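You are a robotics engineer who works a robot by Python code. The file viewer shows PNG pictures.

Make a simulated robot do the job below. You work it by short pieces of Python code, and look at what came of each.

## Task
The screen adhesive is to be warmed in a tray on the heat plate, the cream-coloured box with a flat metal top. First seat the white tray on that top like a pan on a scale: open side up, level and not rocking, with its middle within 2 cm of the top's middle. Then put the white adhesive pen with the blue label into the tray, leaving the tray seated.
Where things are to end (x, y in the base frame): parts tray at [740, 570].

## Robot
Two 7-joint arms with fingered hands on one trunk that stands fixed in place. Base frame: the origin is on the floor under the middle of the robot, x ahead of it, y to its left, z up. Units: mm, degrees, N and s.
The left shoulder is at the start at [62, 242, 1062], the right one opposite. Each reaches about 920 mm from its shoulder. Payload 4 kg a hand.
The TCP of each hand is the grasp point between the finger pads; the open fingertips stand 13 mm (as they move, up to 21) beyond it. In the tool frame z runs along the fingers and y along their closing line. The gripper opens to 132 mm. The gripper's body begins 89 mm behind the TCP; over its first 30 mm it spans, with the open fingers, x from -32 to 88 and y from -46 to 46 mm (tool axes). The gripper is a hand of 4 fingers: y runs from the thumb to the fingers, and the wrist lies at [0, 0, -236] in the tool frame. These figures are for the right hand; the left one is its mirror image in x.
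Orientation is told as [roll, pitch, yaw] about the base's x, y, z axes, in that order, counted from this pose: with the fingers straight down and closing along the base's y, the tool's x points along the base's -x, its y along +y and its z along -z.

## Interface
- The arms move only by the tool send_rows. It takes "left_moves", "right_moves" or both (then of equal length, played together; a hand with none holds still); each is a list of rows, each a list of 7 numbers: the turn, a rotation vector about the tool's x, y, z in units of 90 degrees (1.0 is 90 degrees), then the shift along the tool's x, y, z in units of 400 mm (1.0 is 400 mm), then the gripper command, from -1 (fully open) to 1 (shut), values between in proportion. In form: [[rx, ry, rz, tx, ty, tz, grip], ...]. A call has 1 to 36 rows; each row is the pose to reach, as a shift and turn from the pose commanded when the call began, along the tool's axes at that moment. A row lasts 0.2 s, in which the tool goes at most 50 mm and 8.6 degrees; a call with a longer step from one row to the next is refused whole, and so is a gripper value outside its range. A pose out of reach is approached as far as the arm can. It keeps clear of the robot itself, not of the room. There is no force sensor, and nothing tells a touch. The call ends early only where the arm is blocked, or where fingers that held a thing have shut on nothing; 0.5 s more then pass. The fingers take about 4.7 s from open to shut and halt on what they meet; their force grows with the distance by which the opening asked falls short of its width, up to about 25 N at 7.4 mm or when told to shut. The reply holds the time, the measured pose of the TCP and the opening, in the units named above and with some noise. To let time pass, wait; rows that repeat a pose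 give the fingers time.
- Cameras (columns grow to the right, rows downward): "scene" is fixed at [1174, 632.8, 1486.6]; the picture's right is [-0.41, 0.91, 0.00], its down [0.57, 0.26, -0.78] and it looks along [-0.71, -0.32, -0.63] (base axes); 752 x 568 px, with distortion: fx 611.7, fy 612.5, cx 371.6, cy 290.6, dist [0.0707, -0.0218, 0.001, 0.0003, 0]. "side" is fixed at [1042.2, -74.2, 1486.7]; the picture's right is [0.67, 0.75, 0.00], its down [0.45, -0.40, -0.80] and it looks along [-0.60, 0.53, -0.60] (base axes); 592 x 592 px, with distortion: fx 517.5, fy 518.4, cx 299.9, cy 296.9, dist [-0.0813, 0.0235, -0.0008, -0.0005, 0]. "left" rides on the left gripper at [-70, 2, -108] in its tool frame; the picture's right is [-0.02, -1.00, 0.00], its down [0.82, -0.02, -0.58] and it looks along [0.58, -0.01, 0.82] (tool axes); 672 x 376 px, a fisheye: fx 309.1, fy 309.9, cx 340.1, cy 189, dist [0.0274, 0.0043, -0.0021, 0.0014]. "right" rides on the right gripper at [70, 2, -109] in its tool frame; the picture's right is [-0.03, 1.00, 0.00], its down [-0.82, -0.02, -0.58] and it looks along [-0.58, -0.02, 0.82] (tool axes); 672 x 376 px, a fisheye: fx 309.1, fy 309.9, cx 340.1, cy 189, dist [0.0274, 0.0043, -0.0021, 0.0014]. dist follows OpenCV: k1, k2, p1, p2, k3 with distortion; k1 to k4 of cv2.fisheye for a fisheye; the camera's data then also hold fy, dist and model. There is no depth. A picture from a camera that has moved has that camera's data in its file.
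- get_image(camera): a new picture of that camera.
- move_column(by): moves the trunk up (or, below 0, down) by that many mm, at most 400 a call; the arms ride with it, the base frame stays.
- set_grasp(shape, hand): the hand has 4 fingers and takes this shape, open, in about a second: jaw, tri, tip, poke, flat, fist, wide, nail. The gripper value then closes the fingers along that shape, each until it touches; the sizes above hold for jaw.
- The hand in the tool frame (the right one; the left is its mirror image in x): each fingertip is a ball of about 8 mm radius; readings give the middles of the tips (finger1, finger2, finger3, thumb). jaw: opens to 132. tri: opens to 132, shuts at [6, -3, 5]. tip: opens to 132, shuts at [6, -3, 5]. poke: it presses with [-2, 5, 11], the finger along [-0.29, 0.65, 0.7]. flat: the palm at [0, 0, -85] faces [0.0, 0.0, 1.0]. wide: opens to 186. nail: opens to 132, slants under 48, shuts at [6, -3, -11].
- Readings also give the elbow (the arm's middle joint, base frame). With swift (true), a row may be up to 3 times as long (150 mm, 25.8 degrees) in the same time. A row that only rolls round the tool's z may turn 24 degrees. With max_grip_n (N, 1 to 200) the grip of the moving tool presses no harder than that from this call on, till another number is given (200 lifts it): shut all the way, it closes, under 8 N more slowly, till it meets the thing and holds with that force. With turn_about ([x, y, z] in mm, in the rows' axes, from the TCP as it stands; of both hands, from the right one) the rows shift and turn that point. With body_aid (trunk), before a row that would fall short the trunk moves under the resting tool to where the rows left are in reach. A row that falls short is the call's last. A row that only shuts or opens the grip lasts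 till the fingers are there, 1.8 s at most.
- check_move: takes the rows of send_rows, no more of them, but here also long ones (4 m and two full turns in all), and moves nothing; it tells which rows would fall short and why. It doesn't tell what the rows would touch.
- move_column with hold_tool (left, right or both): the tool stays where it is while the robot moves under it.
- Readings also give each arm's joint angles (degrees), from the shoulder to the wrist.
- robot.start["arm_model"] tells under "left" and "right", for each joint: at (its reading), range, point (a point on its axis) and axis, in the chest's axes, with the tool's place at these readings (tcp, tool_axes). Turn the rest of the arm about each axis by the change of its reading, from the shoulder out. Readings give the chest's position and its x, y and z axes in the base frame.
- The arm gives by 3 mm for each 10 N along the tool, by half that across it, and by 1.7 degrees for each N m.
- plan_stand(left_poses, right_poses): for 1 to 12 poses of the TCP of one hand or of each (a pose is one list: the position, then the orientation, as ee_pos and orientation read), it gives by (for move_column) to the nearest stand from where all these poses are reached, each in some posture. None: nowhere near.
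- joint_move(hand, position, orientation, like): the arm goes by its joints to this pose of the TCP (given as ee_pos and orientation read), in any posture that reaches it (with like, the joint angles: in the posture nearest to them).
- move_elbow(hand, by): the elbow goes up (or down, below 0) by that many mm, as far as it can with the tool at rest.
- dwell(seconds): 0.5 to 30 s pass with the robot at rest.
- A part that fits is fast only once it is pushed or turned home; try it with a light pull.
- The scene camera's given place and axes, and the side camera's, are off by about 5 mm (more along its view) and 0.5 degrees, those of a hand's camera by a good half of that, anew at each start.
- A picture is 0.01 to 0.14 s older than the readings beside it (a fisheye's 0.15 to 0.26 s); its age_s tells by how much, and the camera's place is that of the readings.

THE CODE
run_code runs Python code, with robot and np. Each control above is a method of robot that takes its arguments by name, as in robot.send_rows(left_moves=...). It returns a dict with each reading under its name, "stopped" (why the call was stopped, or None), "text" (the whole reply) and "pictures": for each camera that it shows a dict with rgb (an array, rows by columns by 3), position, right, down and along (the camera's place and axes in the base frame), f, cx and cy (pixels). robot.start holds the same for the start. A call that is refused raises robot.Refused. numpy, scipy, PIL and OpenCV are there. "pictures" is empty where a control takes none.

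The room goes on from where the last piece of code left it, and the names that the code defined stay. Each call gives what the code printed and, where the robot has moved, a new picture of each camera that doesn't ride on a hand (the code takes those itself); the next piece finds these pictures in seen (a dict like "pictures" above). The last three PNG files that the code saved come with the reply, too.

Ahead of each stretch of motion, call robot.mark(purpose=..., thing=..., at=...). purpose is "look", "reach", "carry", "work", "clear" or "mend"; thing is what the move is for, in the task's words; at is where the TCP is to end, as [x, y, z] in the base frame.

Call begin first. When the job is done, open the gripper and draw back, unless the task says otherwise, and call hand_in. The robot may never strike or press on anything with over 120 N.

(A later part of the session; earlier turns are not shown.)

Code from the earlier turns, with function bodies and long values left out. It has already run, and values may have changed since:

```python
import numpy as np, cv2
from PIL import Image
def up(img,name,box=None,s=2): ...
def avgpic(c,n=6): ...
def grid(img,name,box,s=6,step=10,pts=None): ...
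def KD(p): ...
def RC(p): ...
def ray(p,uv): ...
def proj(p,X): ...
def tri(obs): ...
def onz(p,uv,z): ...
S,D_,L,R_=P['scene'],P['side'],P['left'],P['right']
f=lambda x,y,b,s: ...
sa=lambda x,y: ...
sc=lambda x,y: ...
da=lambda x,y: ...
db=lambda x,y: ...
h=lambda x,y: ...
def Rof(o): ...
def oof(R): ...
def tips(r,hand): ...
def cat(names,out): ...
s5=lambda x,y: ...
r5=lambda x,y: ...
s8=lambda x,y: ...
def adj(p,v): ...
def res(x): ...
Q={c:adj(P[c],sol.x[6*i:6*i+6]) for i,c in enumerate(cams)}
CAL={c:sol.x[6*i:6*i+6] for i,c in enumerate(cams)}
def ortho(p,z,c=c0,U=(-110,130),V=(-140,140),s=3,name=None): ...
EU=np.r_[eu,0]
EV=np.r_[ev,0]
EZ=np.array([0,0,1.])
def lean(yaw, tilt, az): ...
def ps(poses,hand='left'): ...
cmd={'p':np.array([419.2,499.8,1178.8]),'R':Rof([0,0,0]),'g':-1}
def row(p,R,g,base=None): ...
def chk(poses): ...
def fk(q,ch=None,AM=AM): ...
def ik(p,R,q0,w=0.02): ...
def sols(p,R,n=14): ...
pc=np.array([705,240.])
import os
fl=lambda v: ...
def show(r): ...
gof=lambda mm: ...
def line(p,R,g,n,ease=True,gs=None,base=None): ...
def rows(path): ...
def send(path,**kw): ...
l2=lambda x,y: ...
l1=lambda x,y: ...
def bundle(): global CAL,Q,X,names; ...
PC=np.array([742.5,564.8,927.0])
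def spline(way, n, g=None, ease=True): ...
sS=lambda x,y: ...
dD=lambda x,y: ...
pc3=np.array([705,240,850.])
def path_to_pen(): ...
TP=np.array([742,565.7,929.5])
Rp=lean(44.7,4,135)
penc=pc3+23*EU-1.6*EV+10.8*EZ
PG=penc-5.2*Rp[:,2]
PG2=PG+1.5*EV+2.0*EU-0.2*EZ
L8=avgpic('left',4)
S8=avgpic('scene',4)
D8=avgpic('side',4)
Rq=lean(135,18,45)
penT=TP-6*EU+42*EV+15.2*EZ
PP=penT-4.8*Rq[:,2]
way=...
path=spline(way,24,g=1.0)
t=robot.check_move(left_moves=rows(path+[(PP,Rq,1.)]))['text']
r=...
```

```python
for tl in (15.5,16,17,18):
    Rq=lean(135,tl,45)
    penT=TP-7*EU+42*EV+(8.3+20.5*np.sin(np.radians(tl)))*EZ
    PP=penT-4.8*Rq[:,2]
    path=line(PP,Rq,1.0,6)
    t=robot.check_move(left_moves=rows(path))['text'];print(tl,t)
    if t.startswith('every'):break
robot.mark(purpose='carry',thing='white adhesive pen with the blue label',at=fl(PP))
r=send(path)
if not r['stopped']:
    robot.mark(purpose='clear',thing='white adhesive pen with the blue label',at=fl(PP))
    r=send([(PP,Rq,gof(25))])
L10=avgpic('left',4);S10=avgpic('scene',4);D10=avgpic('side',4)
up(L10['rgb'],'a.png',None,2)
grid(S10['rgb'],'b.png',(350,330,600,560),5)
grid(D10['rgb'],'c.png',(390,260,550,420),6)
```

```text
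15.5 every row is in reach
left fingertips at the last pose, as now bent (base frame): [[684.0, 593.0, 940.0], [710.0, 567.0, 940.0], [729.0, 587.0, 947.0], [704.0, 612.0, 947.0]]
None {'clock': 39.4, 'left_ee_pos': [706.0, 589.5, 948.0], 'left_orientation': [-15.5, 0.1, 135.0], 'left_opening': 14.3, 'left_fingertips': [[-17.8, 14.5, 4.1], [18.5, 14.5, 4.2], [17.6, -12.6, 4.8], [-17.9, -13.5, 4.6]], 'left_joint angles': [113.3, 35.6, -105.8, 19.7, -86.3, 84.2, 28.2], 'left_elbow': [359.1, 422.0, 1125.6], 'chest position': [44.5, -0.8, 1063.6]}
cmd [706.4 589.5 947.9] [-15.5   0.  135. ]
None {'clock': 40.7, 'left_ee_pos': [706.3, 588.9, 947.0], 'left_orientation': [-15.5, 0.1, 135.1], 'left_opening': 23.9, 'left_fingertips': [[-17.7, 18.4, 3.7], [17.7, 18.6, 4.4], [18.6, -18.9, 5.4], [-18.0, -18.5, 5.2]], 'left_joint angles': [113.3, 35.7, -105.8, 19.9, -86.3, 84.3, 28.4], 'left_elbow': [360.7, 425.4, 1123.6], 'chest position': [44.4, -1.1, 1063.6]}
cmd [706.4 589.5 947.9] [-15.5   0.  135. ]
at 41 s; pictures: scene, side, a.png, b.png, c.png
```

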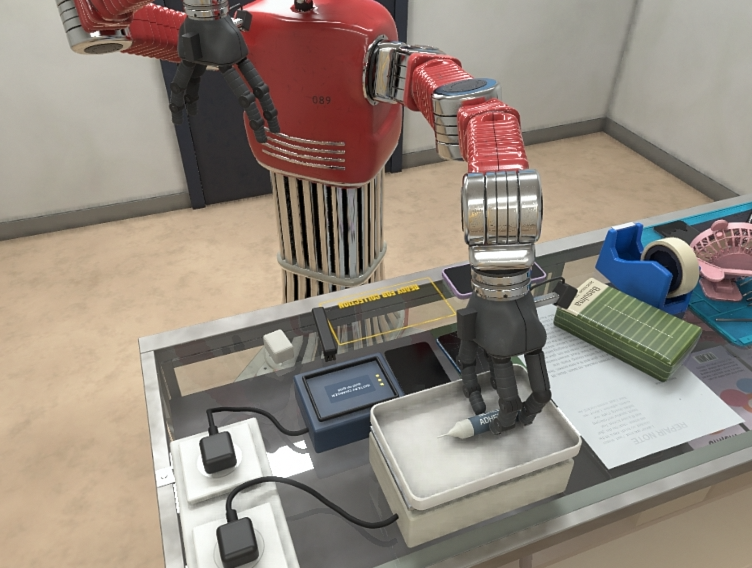

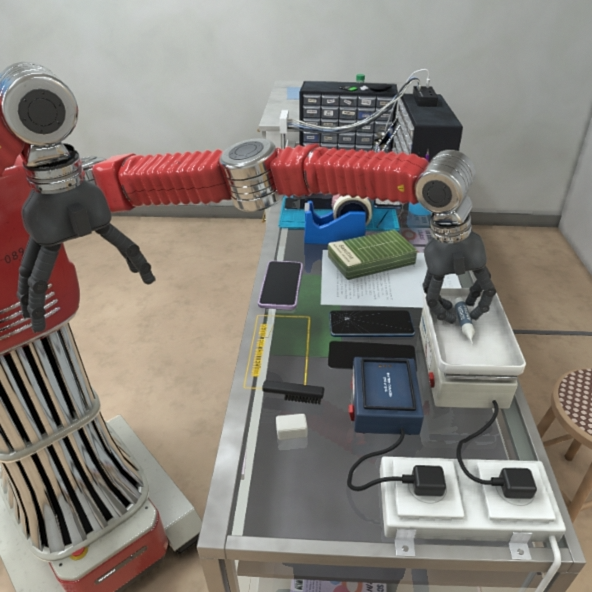

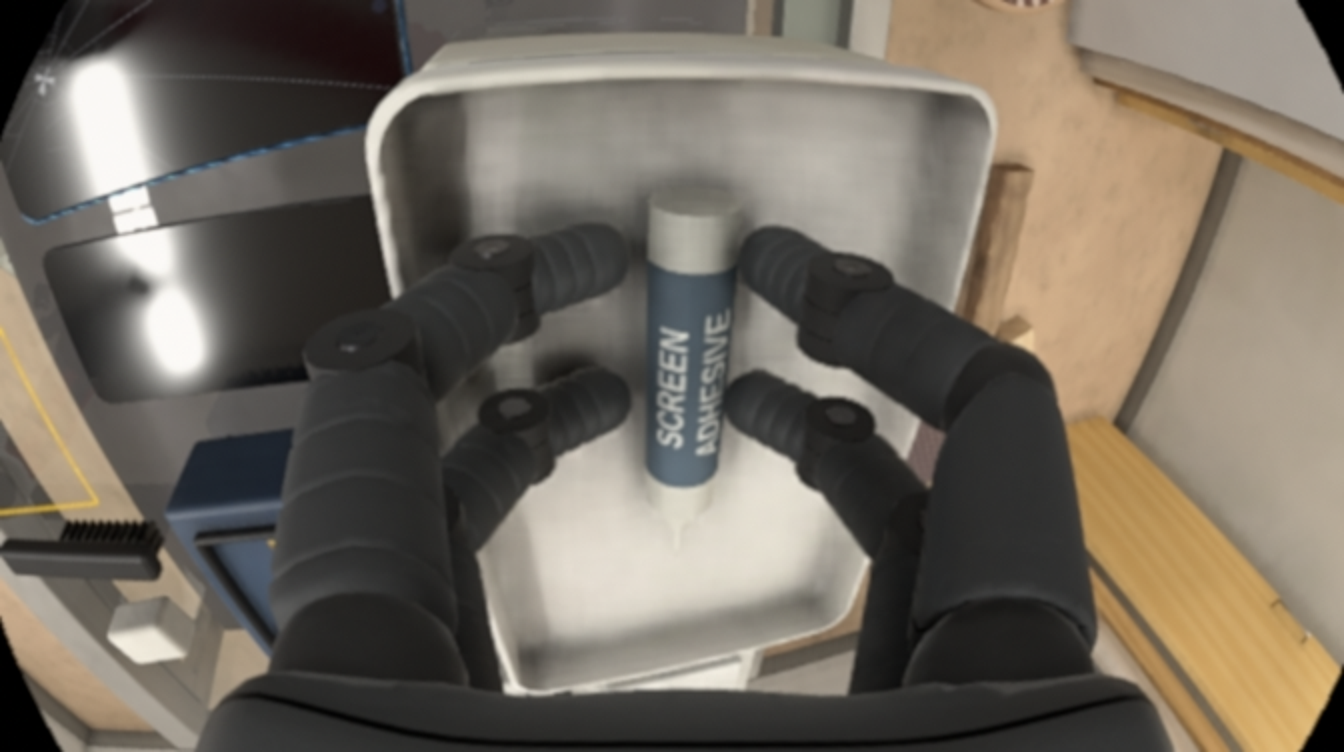

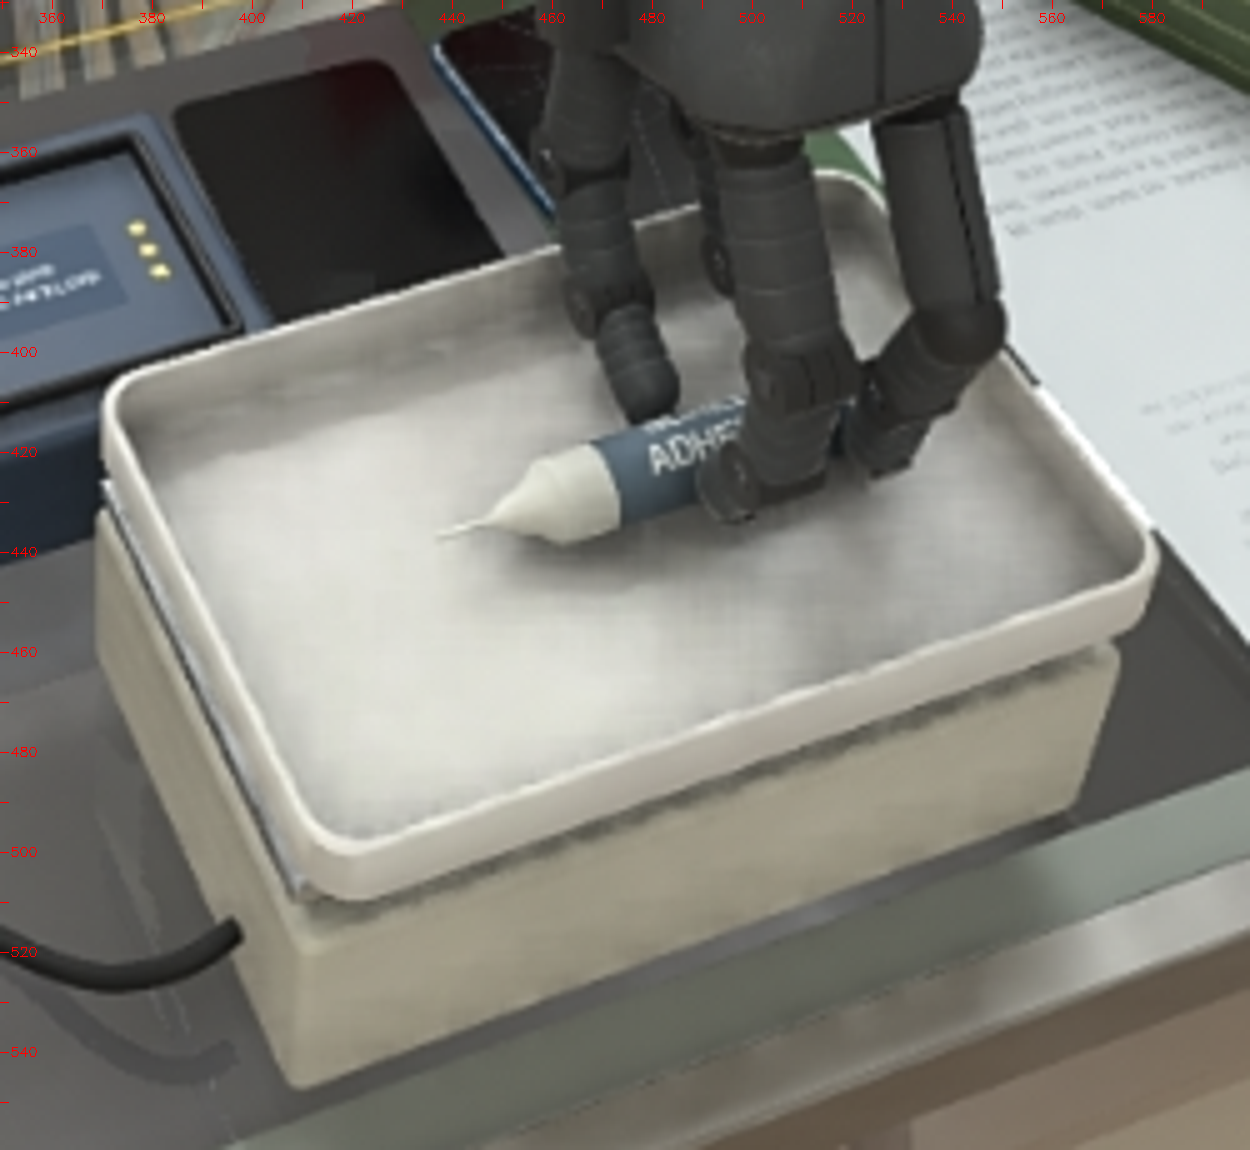

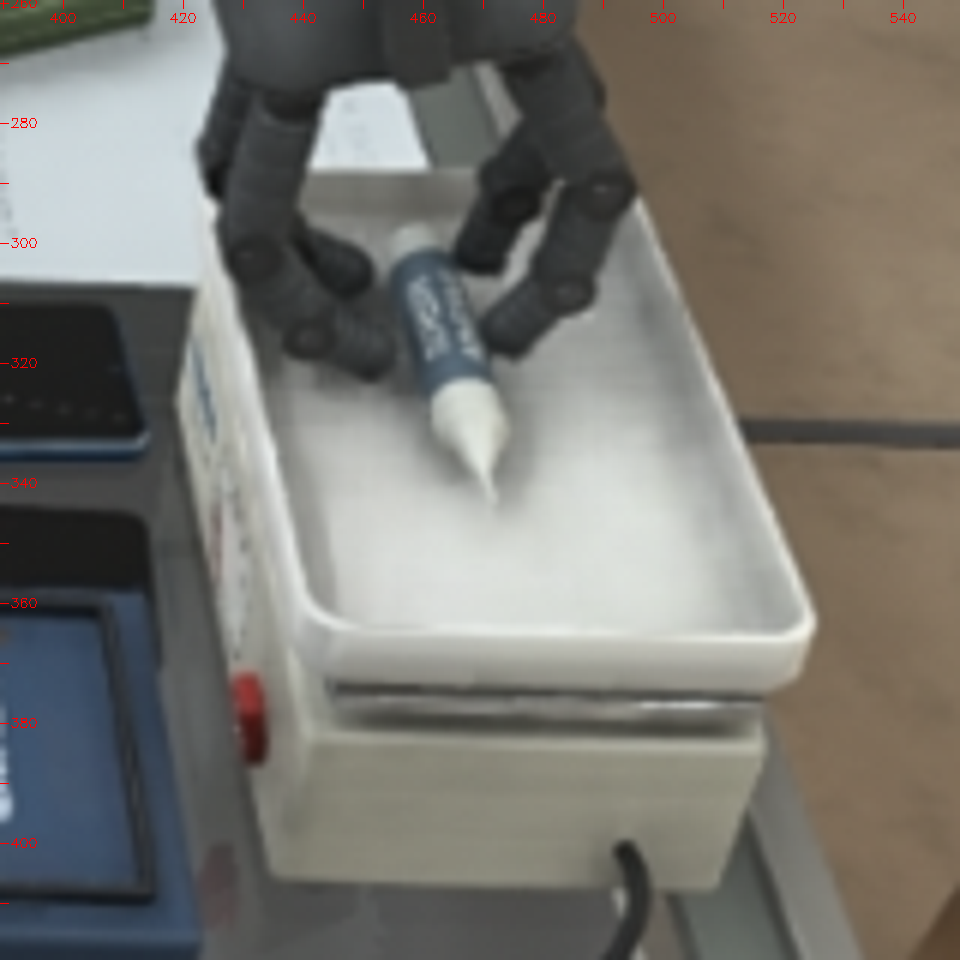

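```python
END=np.array([530,490,1085.])
way=[(PP+18*EZ,lean(135,17,45)),(PP+48*EZ-8*EU,lean(135,18.5,45)),(PP+np.array([-60,-38,95]),lean(135,18,45)),(END,lean(135,15,45))]
path=spline(way,22,g=lambda s:gof(25) if s<0.17 else -1.0)
for x in path[:9]:print(x[0].round(1),x[2])
t=robot.check_move(left_moves=rows(path))['text'];print(t)
if t.startswith('every'):
    robot.mark(purpose='clear',thing='white adhesive pen with the blue label',at=fl(END))
    r=send(path,max_grip_n=200)
    SE=avgpic('scene',5);DE=avgpic('side',5)
    ortho(adj(SE,CAL['scene']),949,c=PC[:2],U=(-100,100),V=(-130,130),name='t1.png');ortho(adj(DE,CAL['side']),949,c=PC[:2],U=(-100,100),V=(-130,130),name='t2.png');cat(['t1.png','t2.png'],'a.png')
    df=lambda a,b:np.clip(np.abs(a['rgb'].astype(int)-b['rgb'])*3,0,255).astype(np.uint8)
    Image.fromarray(df(SE,S)).save('t1.png');Image.fromarray(df(DE,D_)).save('t2.png');cat(['t1.png','t2.png'],'b.png')
    os.remove('t1.png');os.remove('t2.png')
    grid(DE['rgb'],'c.png',(330,260,550,440),5)
```

```text
[706.4 589.5 949.5] 0.6212121212121212
[706.4 589.5 954.2] 0.6212121212121212
[706.4 589.5 961.4] 0.6212121212121212
[706.2 589.3 971.1] 0.6212121212121212
[704.3 587.3 983.2] 0.6212121212121212
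[700.9 584.  995.5] -1.0
[ 694.9  579.6 1006.7] -1.0
[ 684.8  573.3 1017.6] -1.0
[ 671.4  565.6 1027.9] -1.0
every row is in reach
left fingertips at the last pose, as now bent (base frame): [[505.0, 491.0, 1076.0], [530.0, 465.0, 1076.0], [557.0, 491.0, 1085.0], [531.0, 517.0, 1085.0]]
None {'clock': 45.4, 'left_ee_pos': [530.5, 491.4, 1084.1], 'left_orientation': [-15.3, -0.3, 135.2], 'left_opening': 131.7, 'left_fingertips': [[-18.4, 74.6, 6.1], [17.7, 74.3, 5.0], [17.6, -74.2, 6.5], [-17.7, -74.6, 6.0]], 'left_joint angles': [142.7, 63.3, -107.6, 87.7, -86.6, 106.4, 65.1], 'left_elbow': [205.0, 544.3, 1184.4], 'chest position': [44.1, 1.2, 1064.0]}
cmd [ 530.  490. 1085.] [-15.   0. 135.]
at 45 s; pictures: scene, side, a.png, b.png, c.png
```

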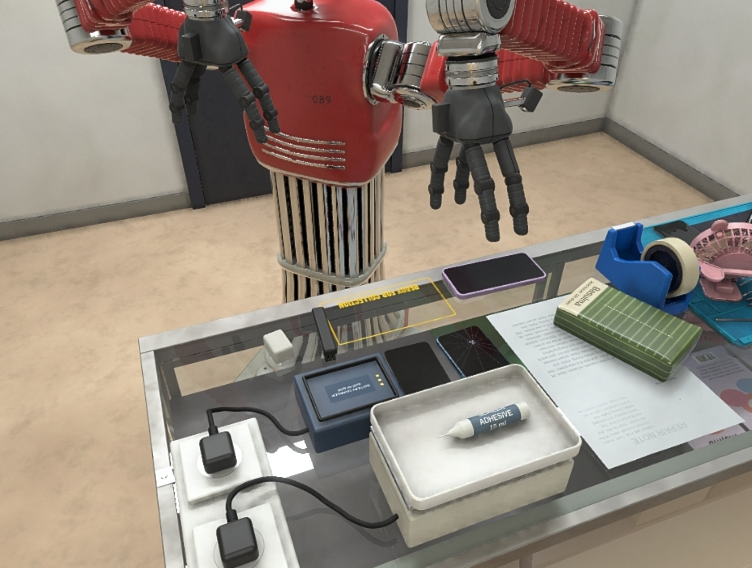

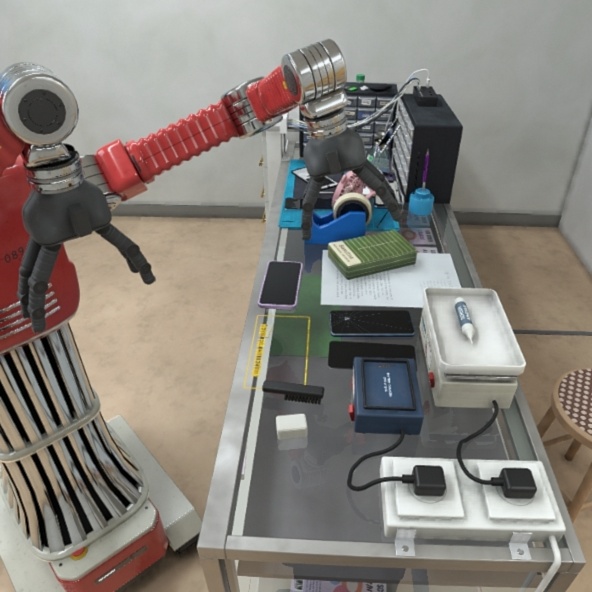

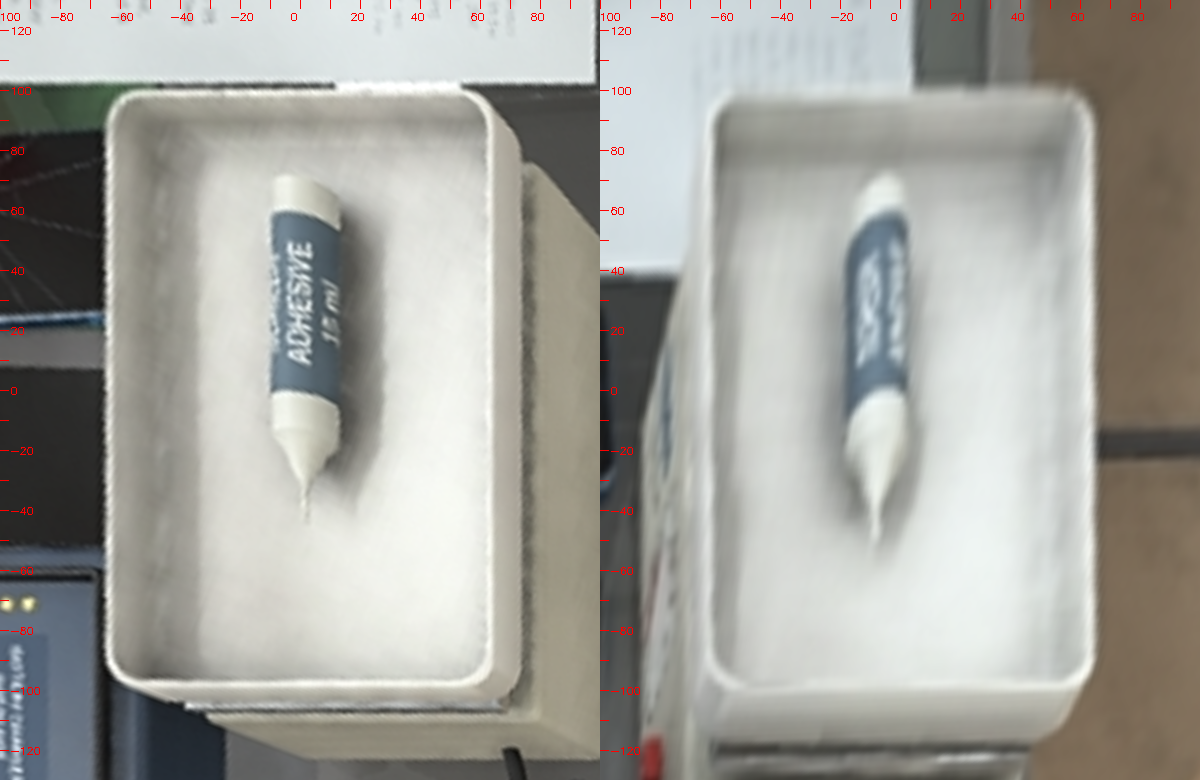

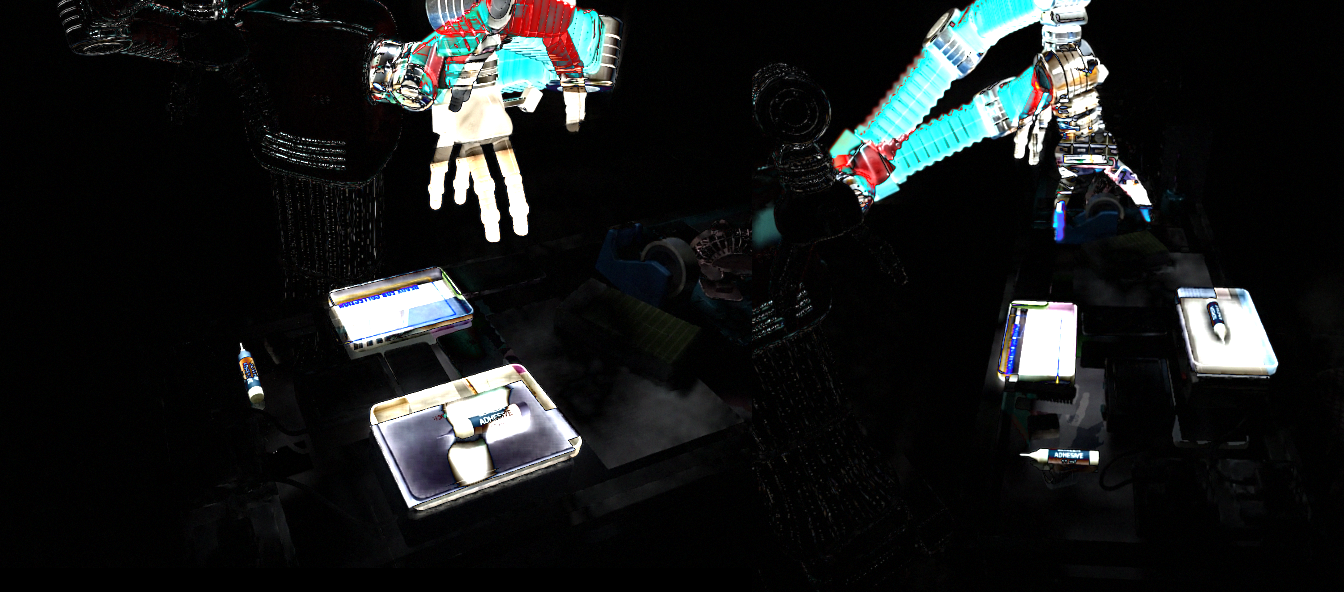

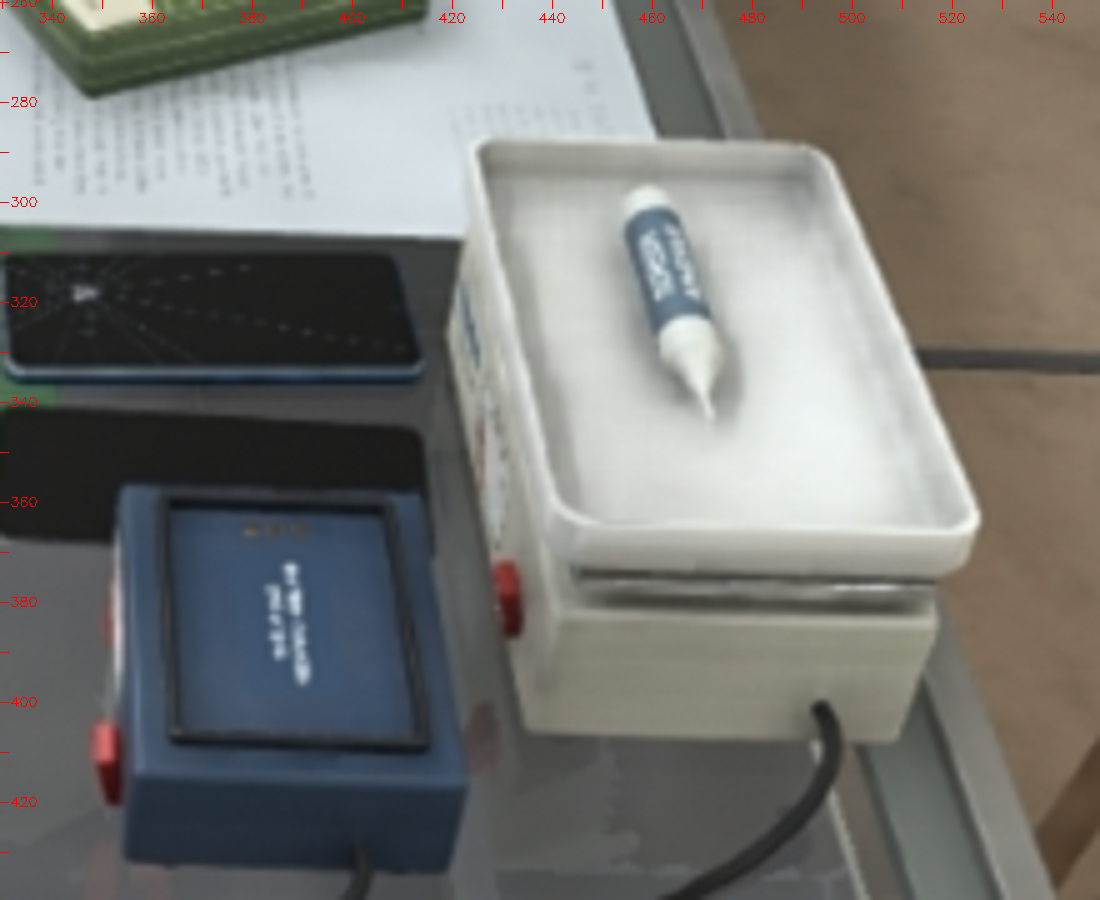

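Request:
hand_in()

```text
Handed in.
```

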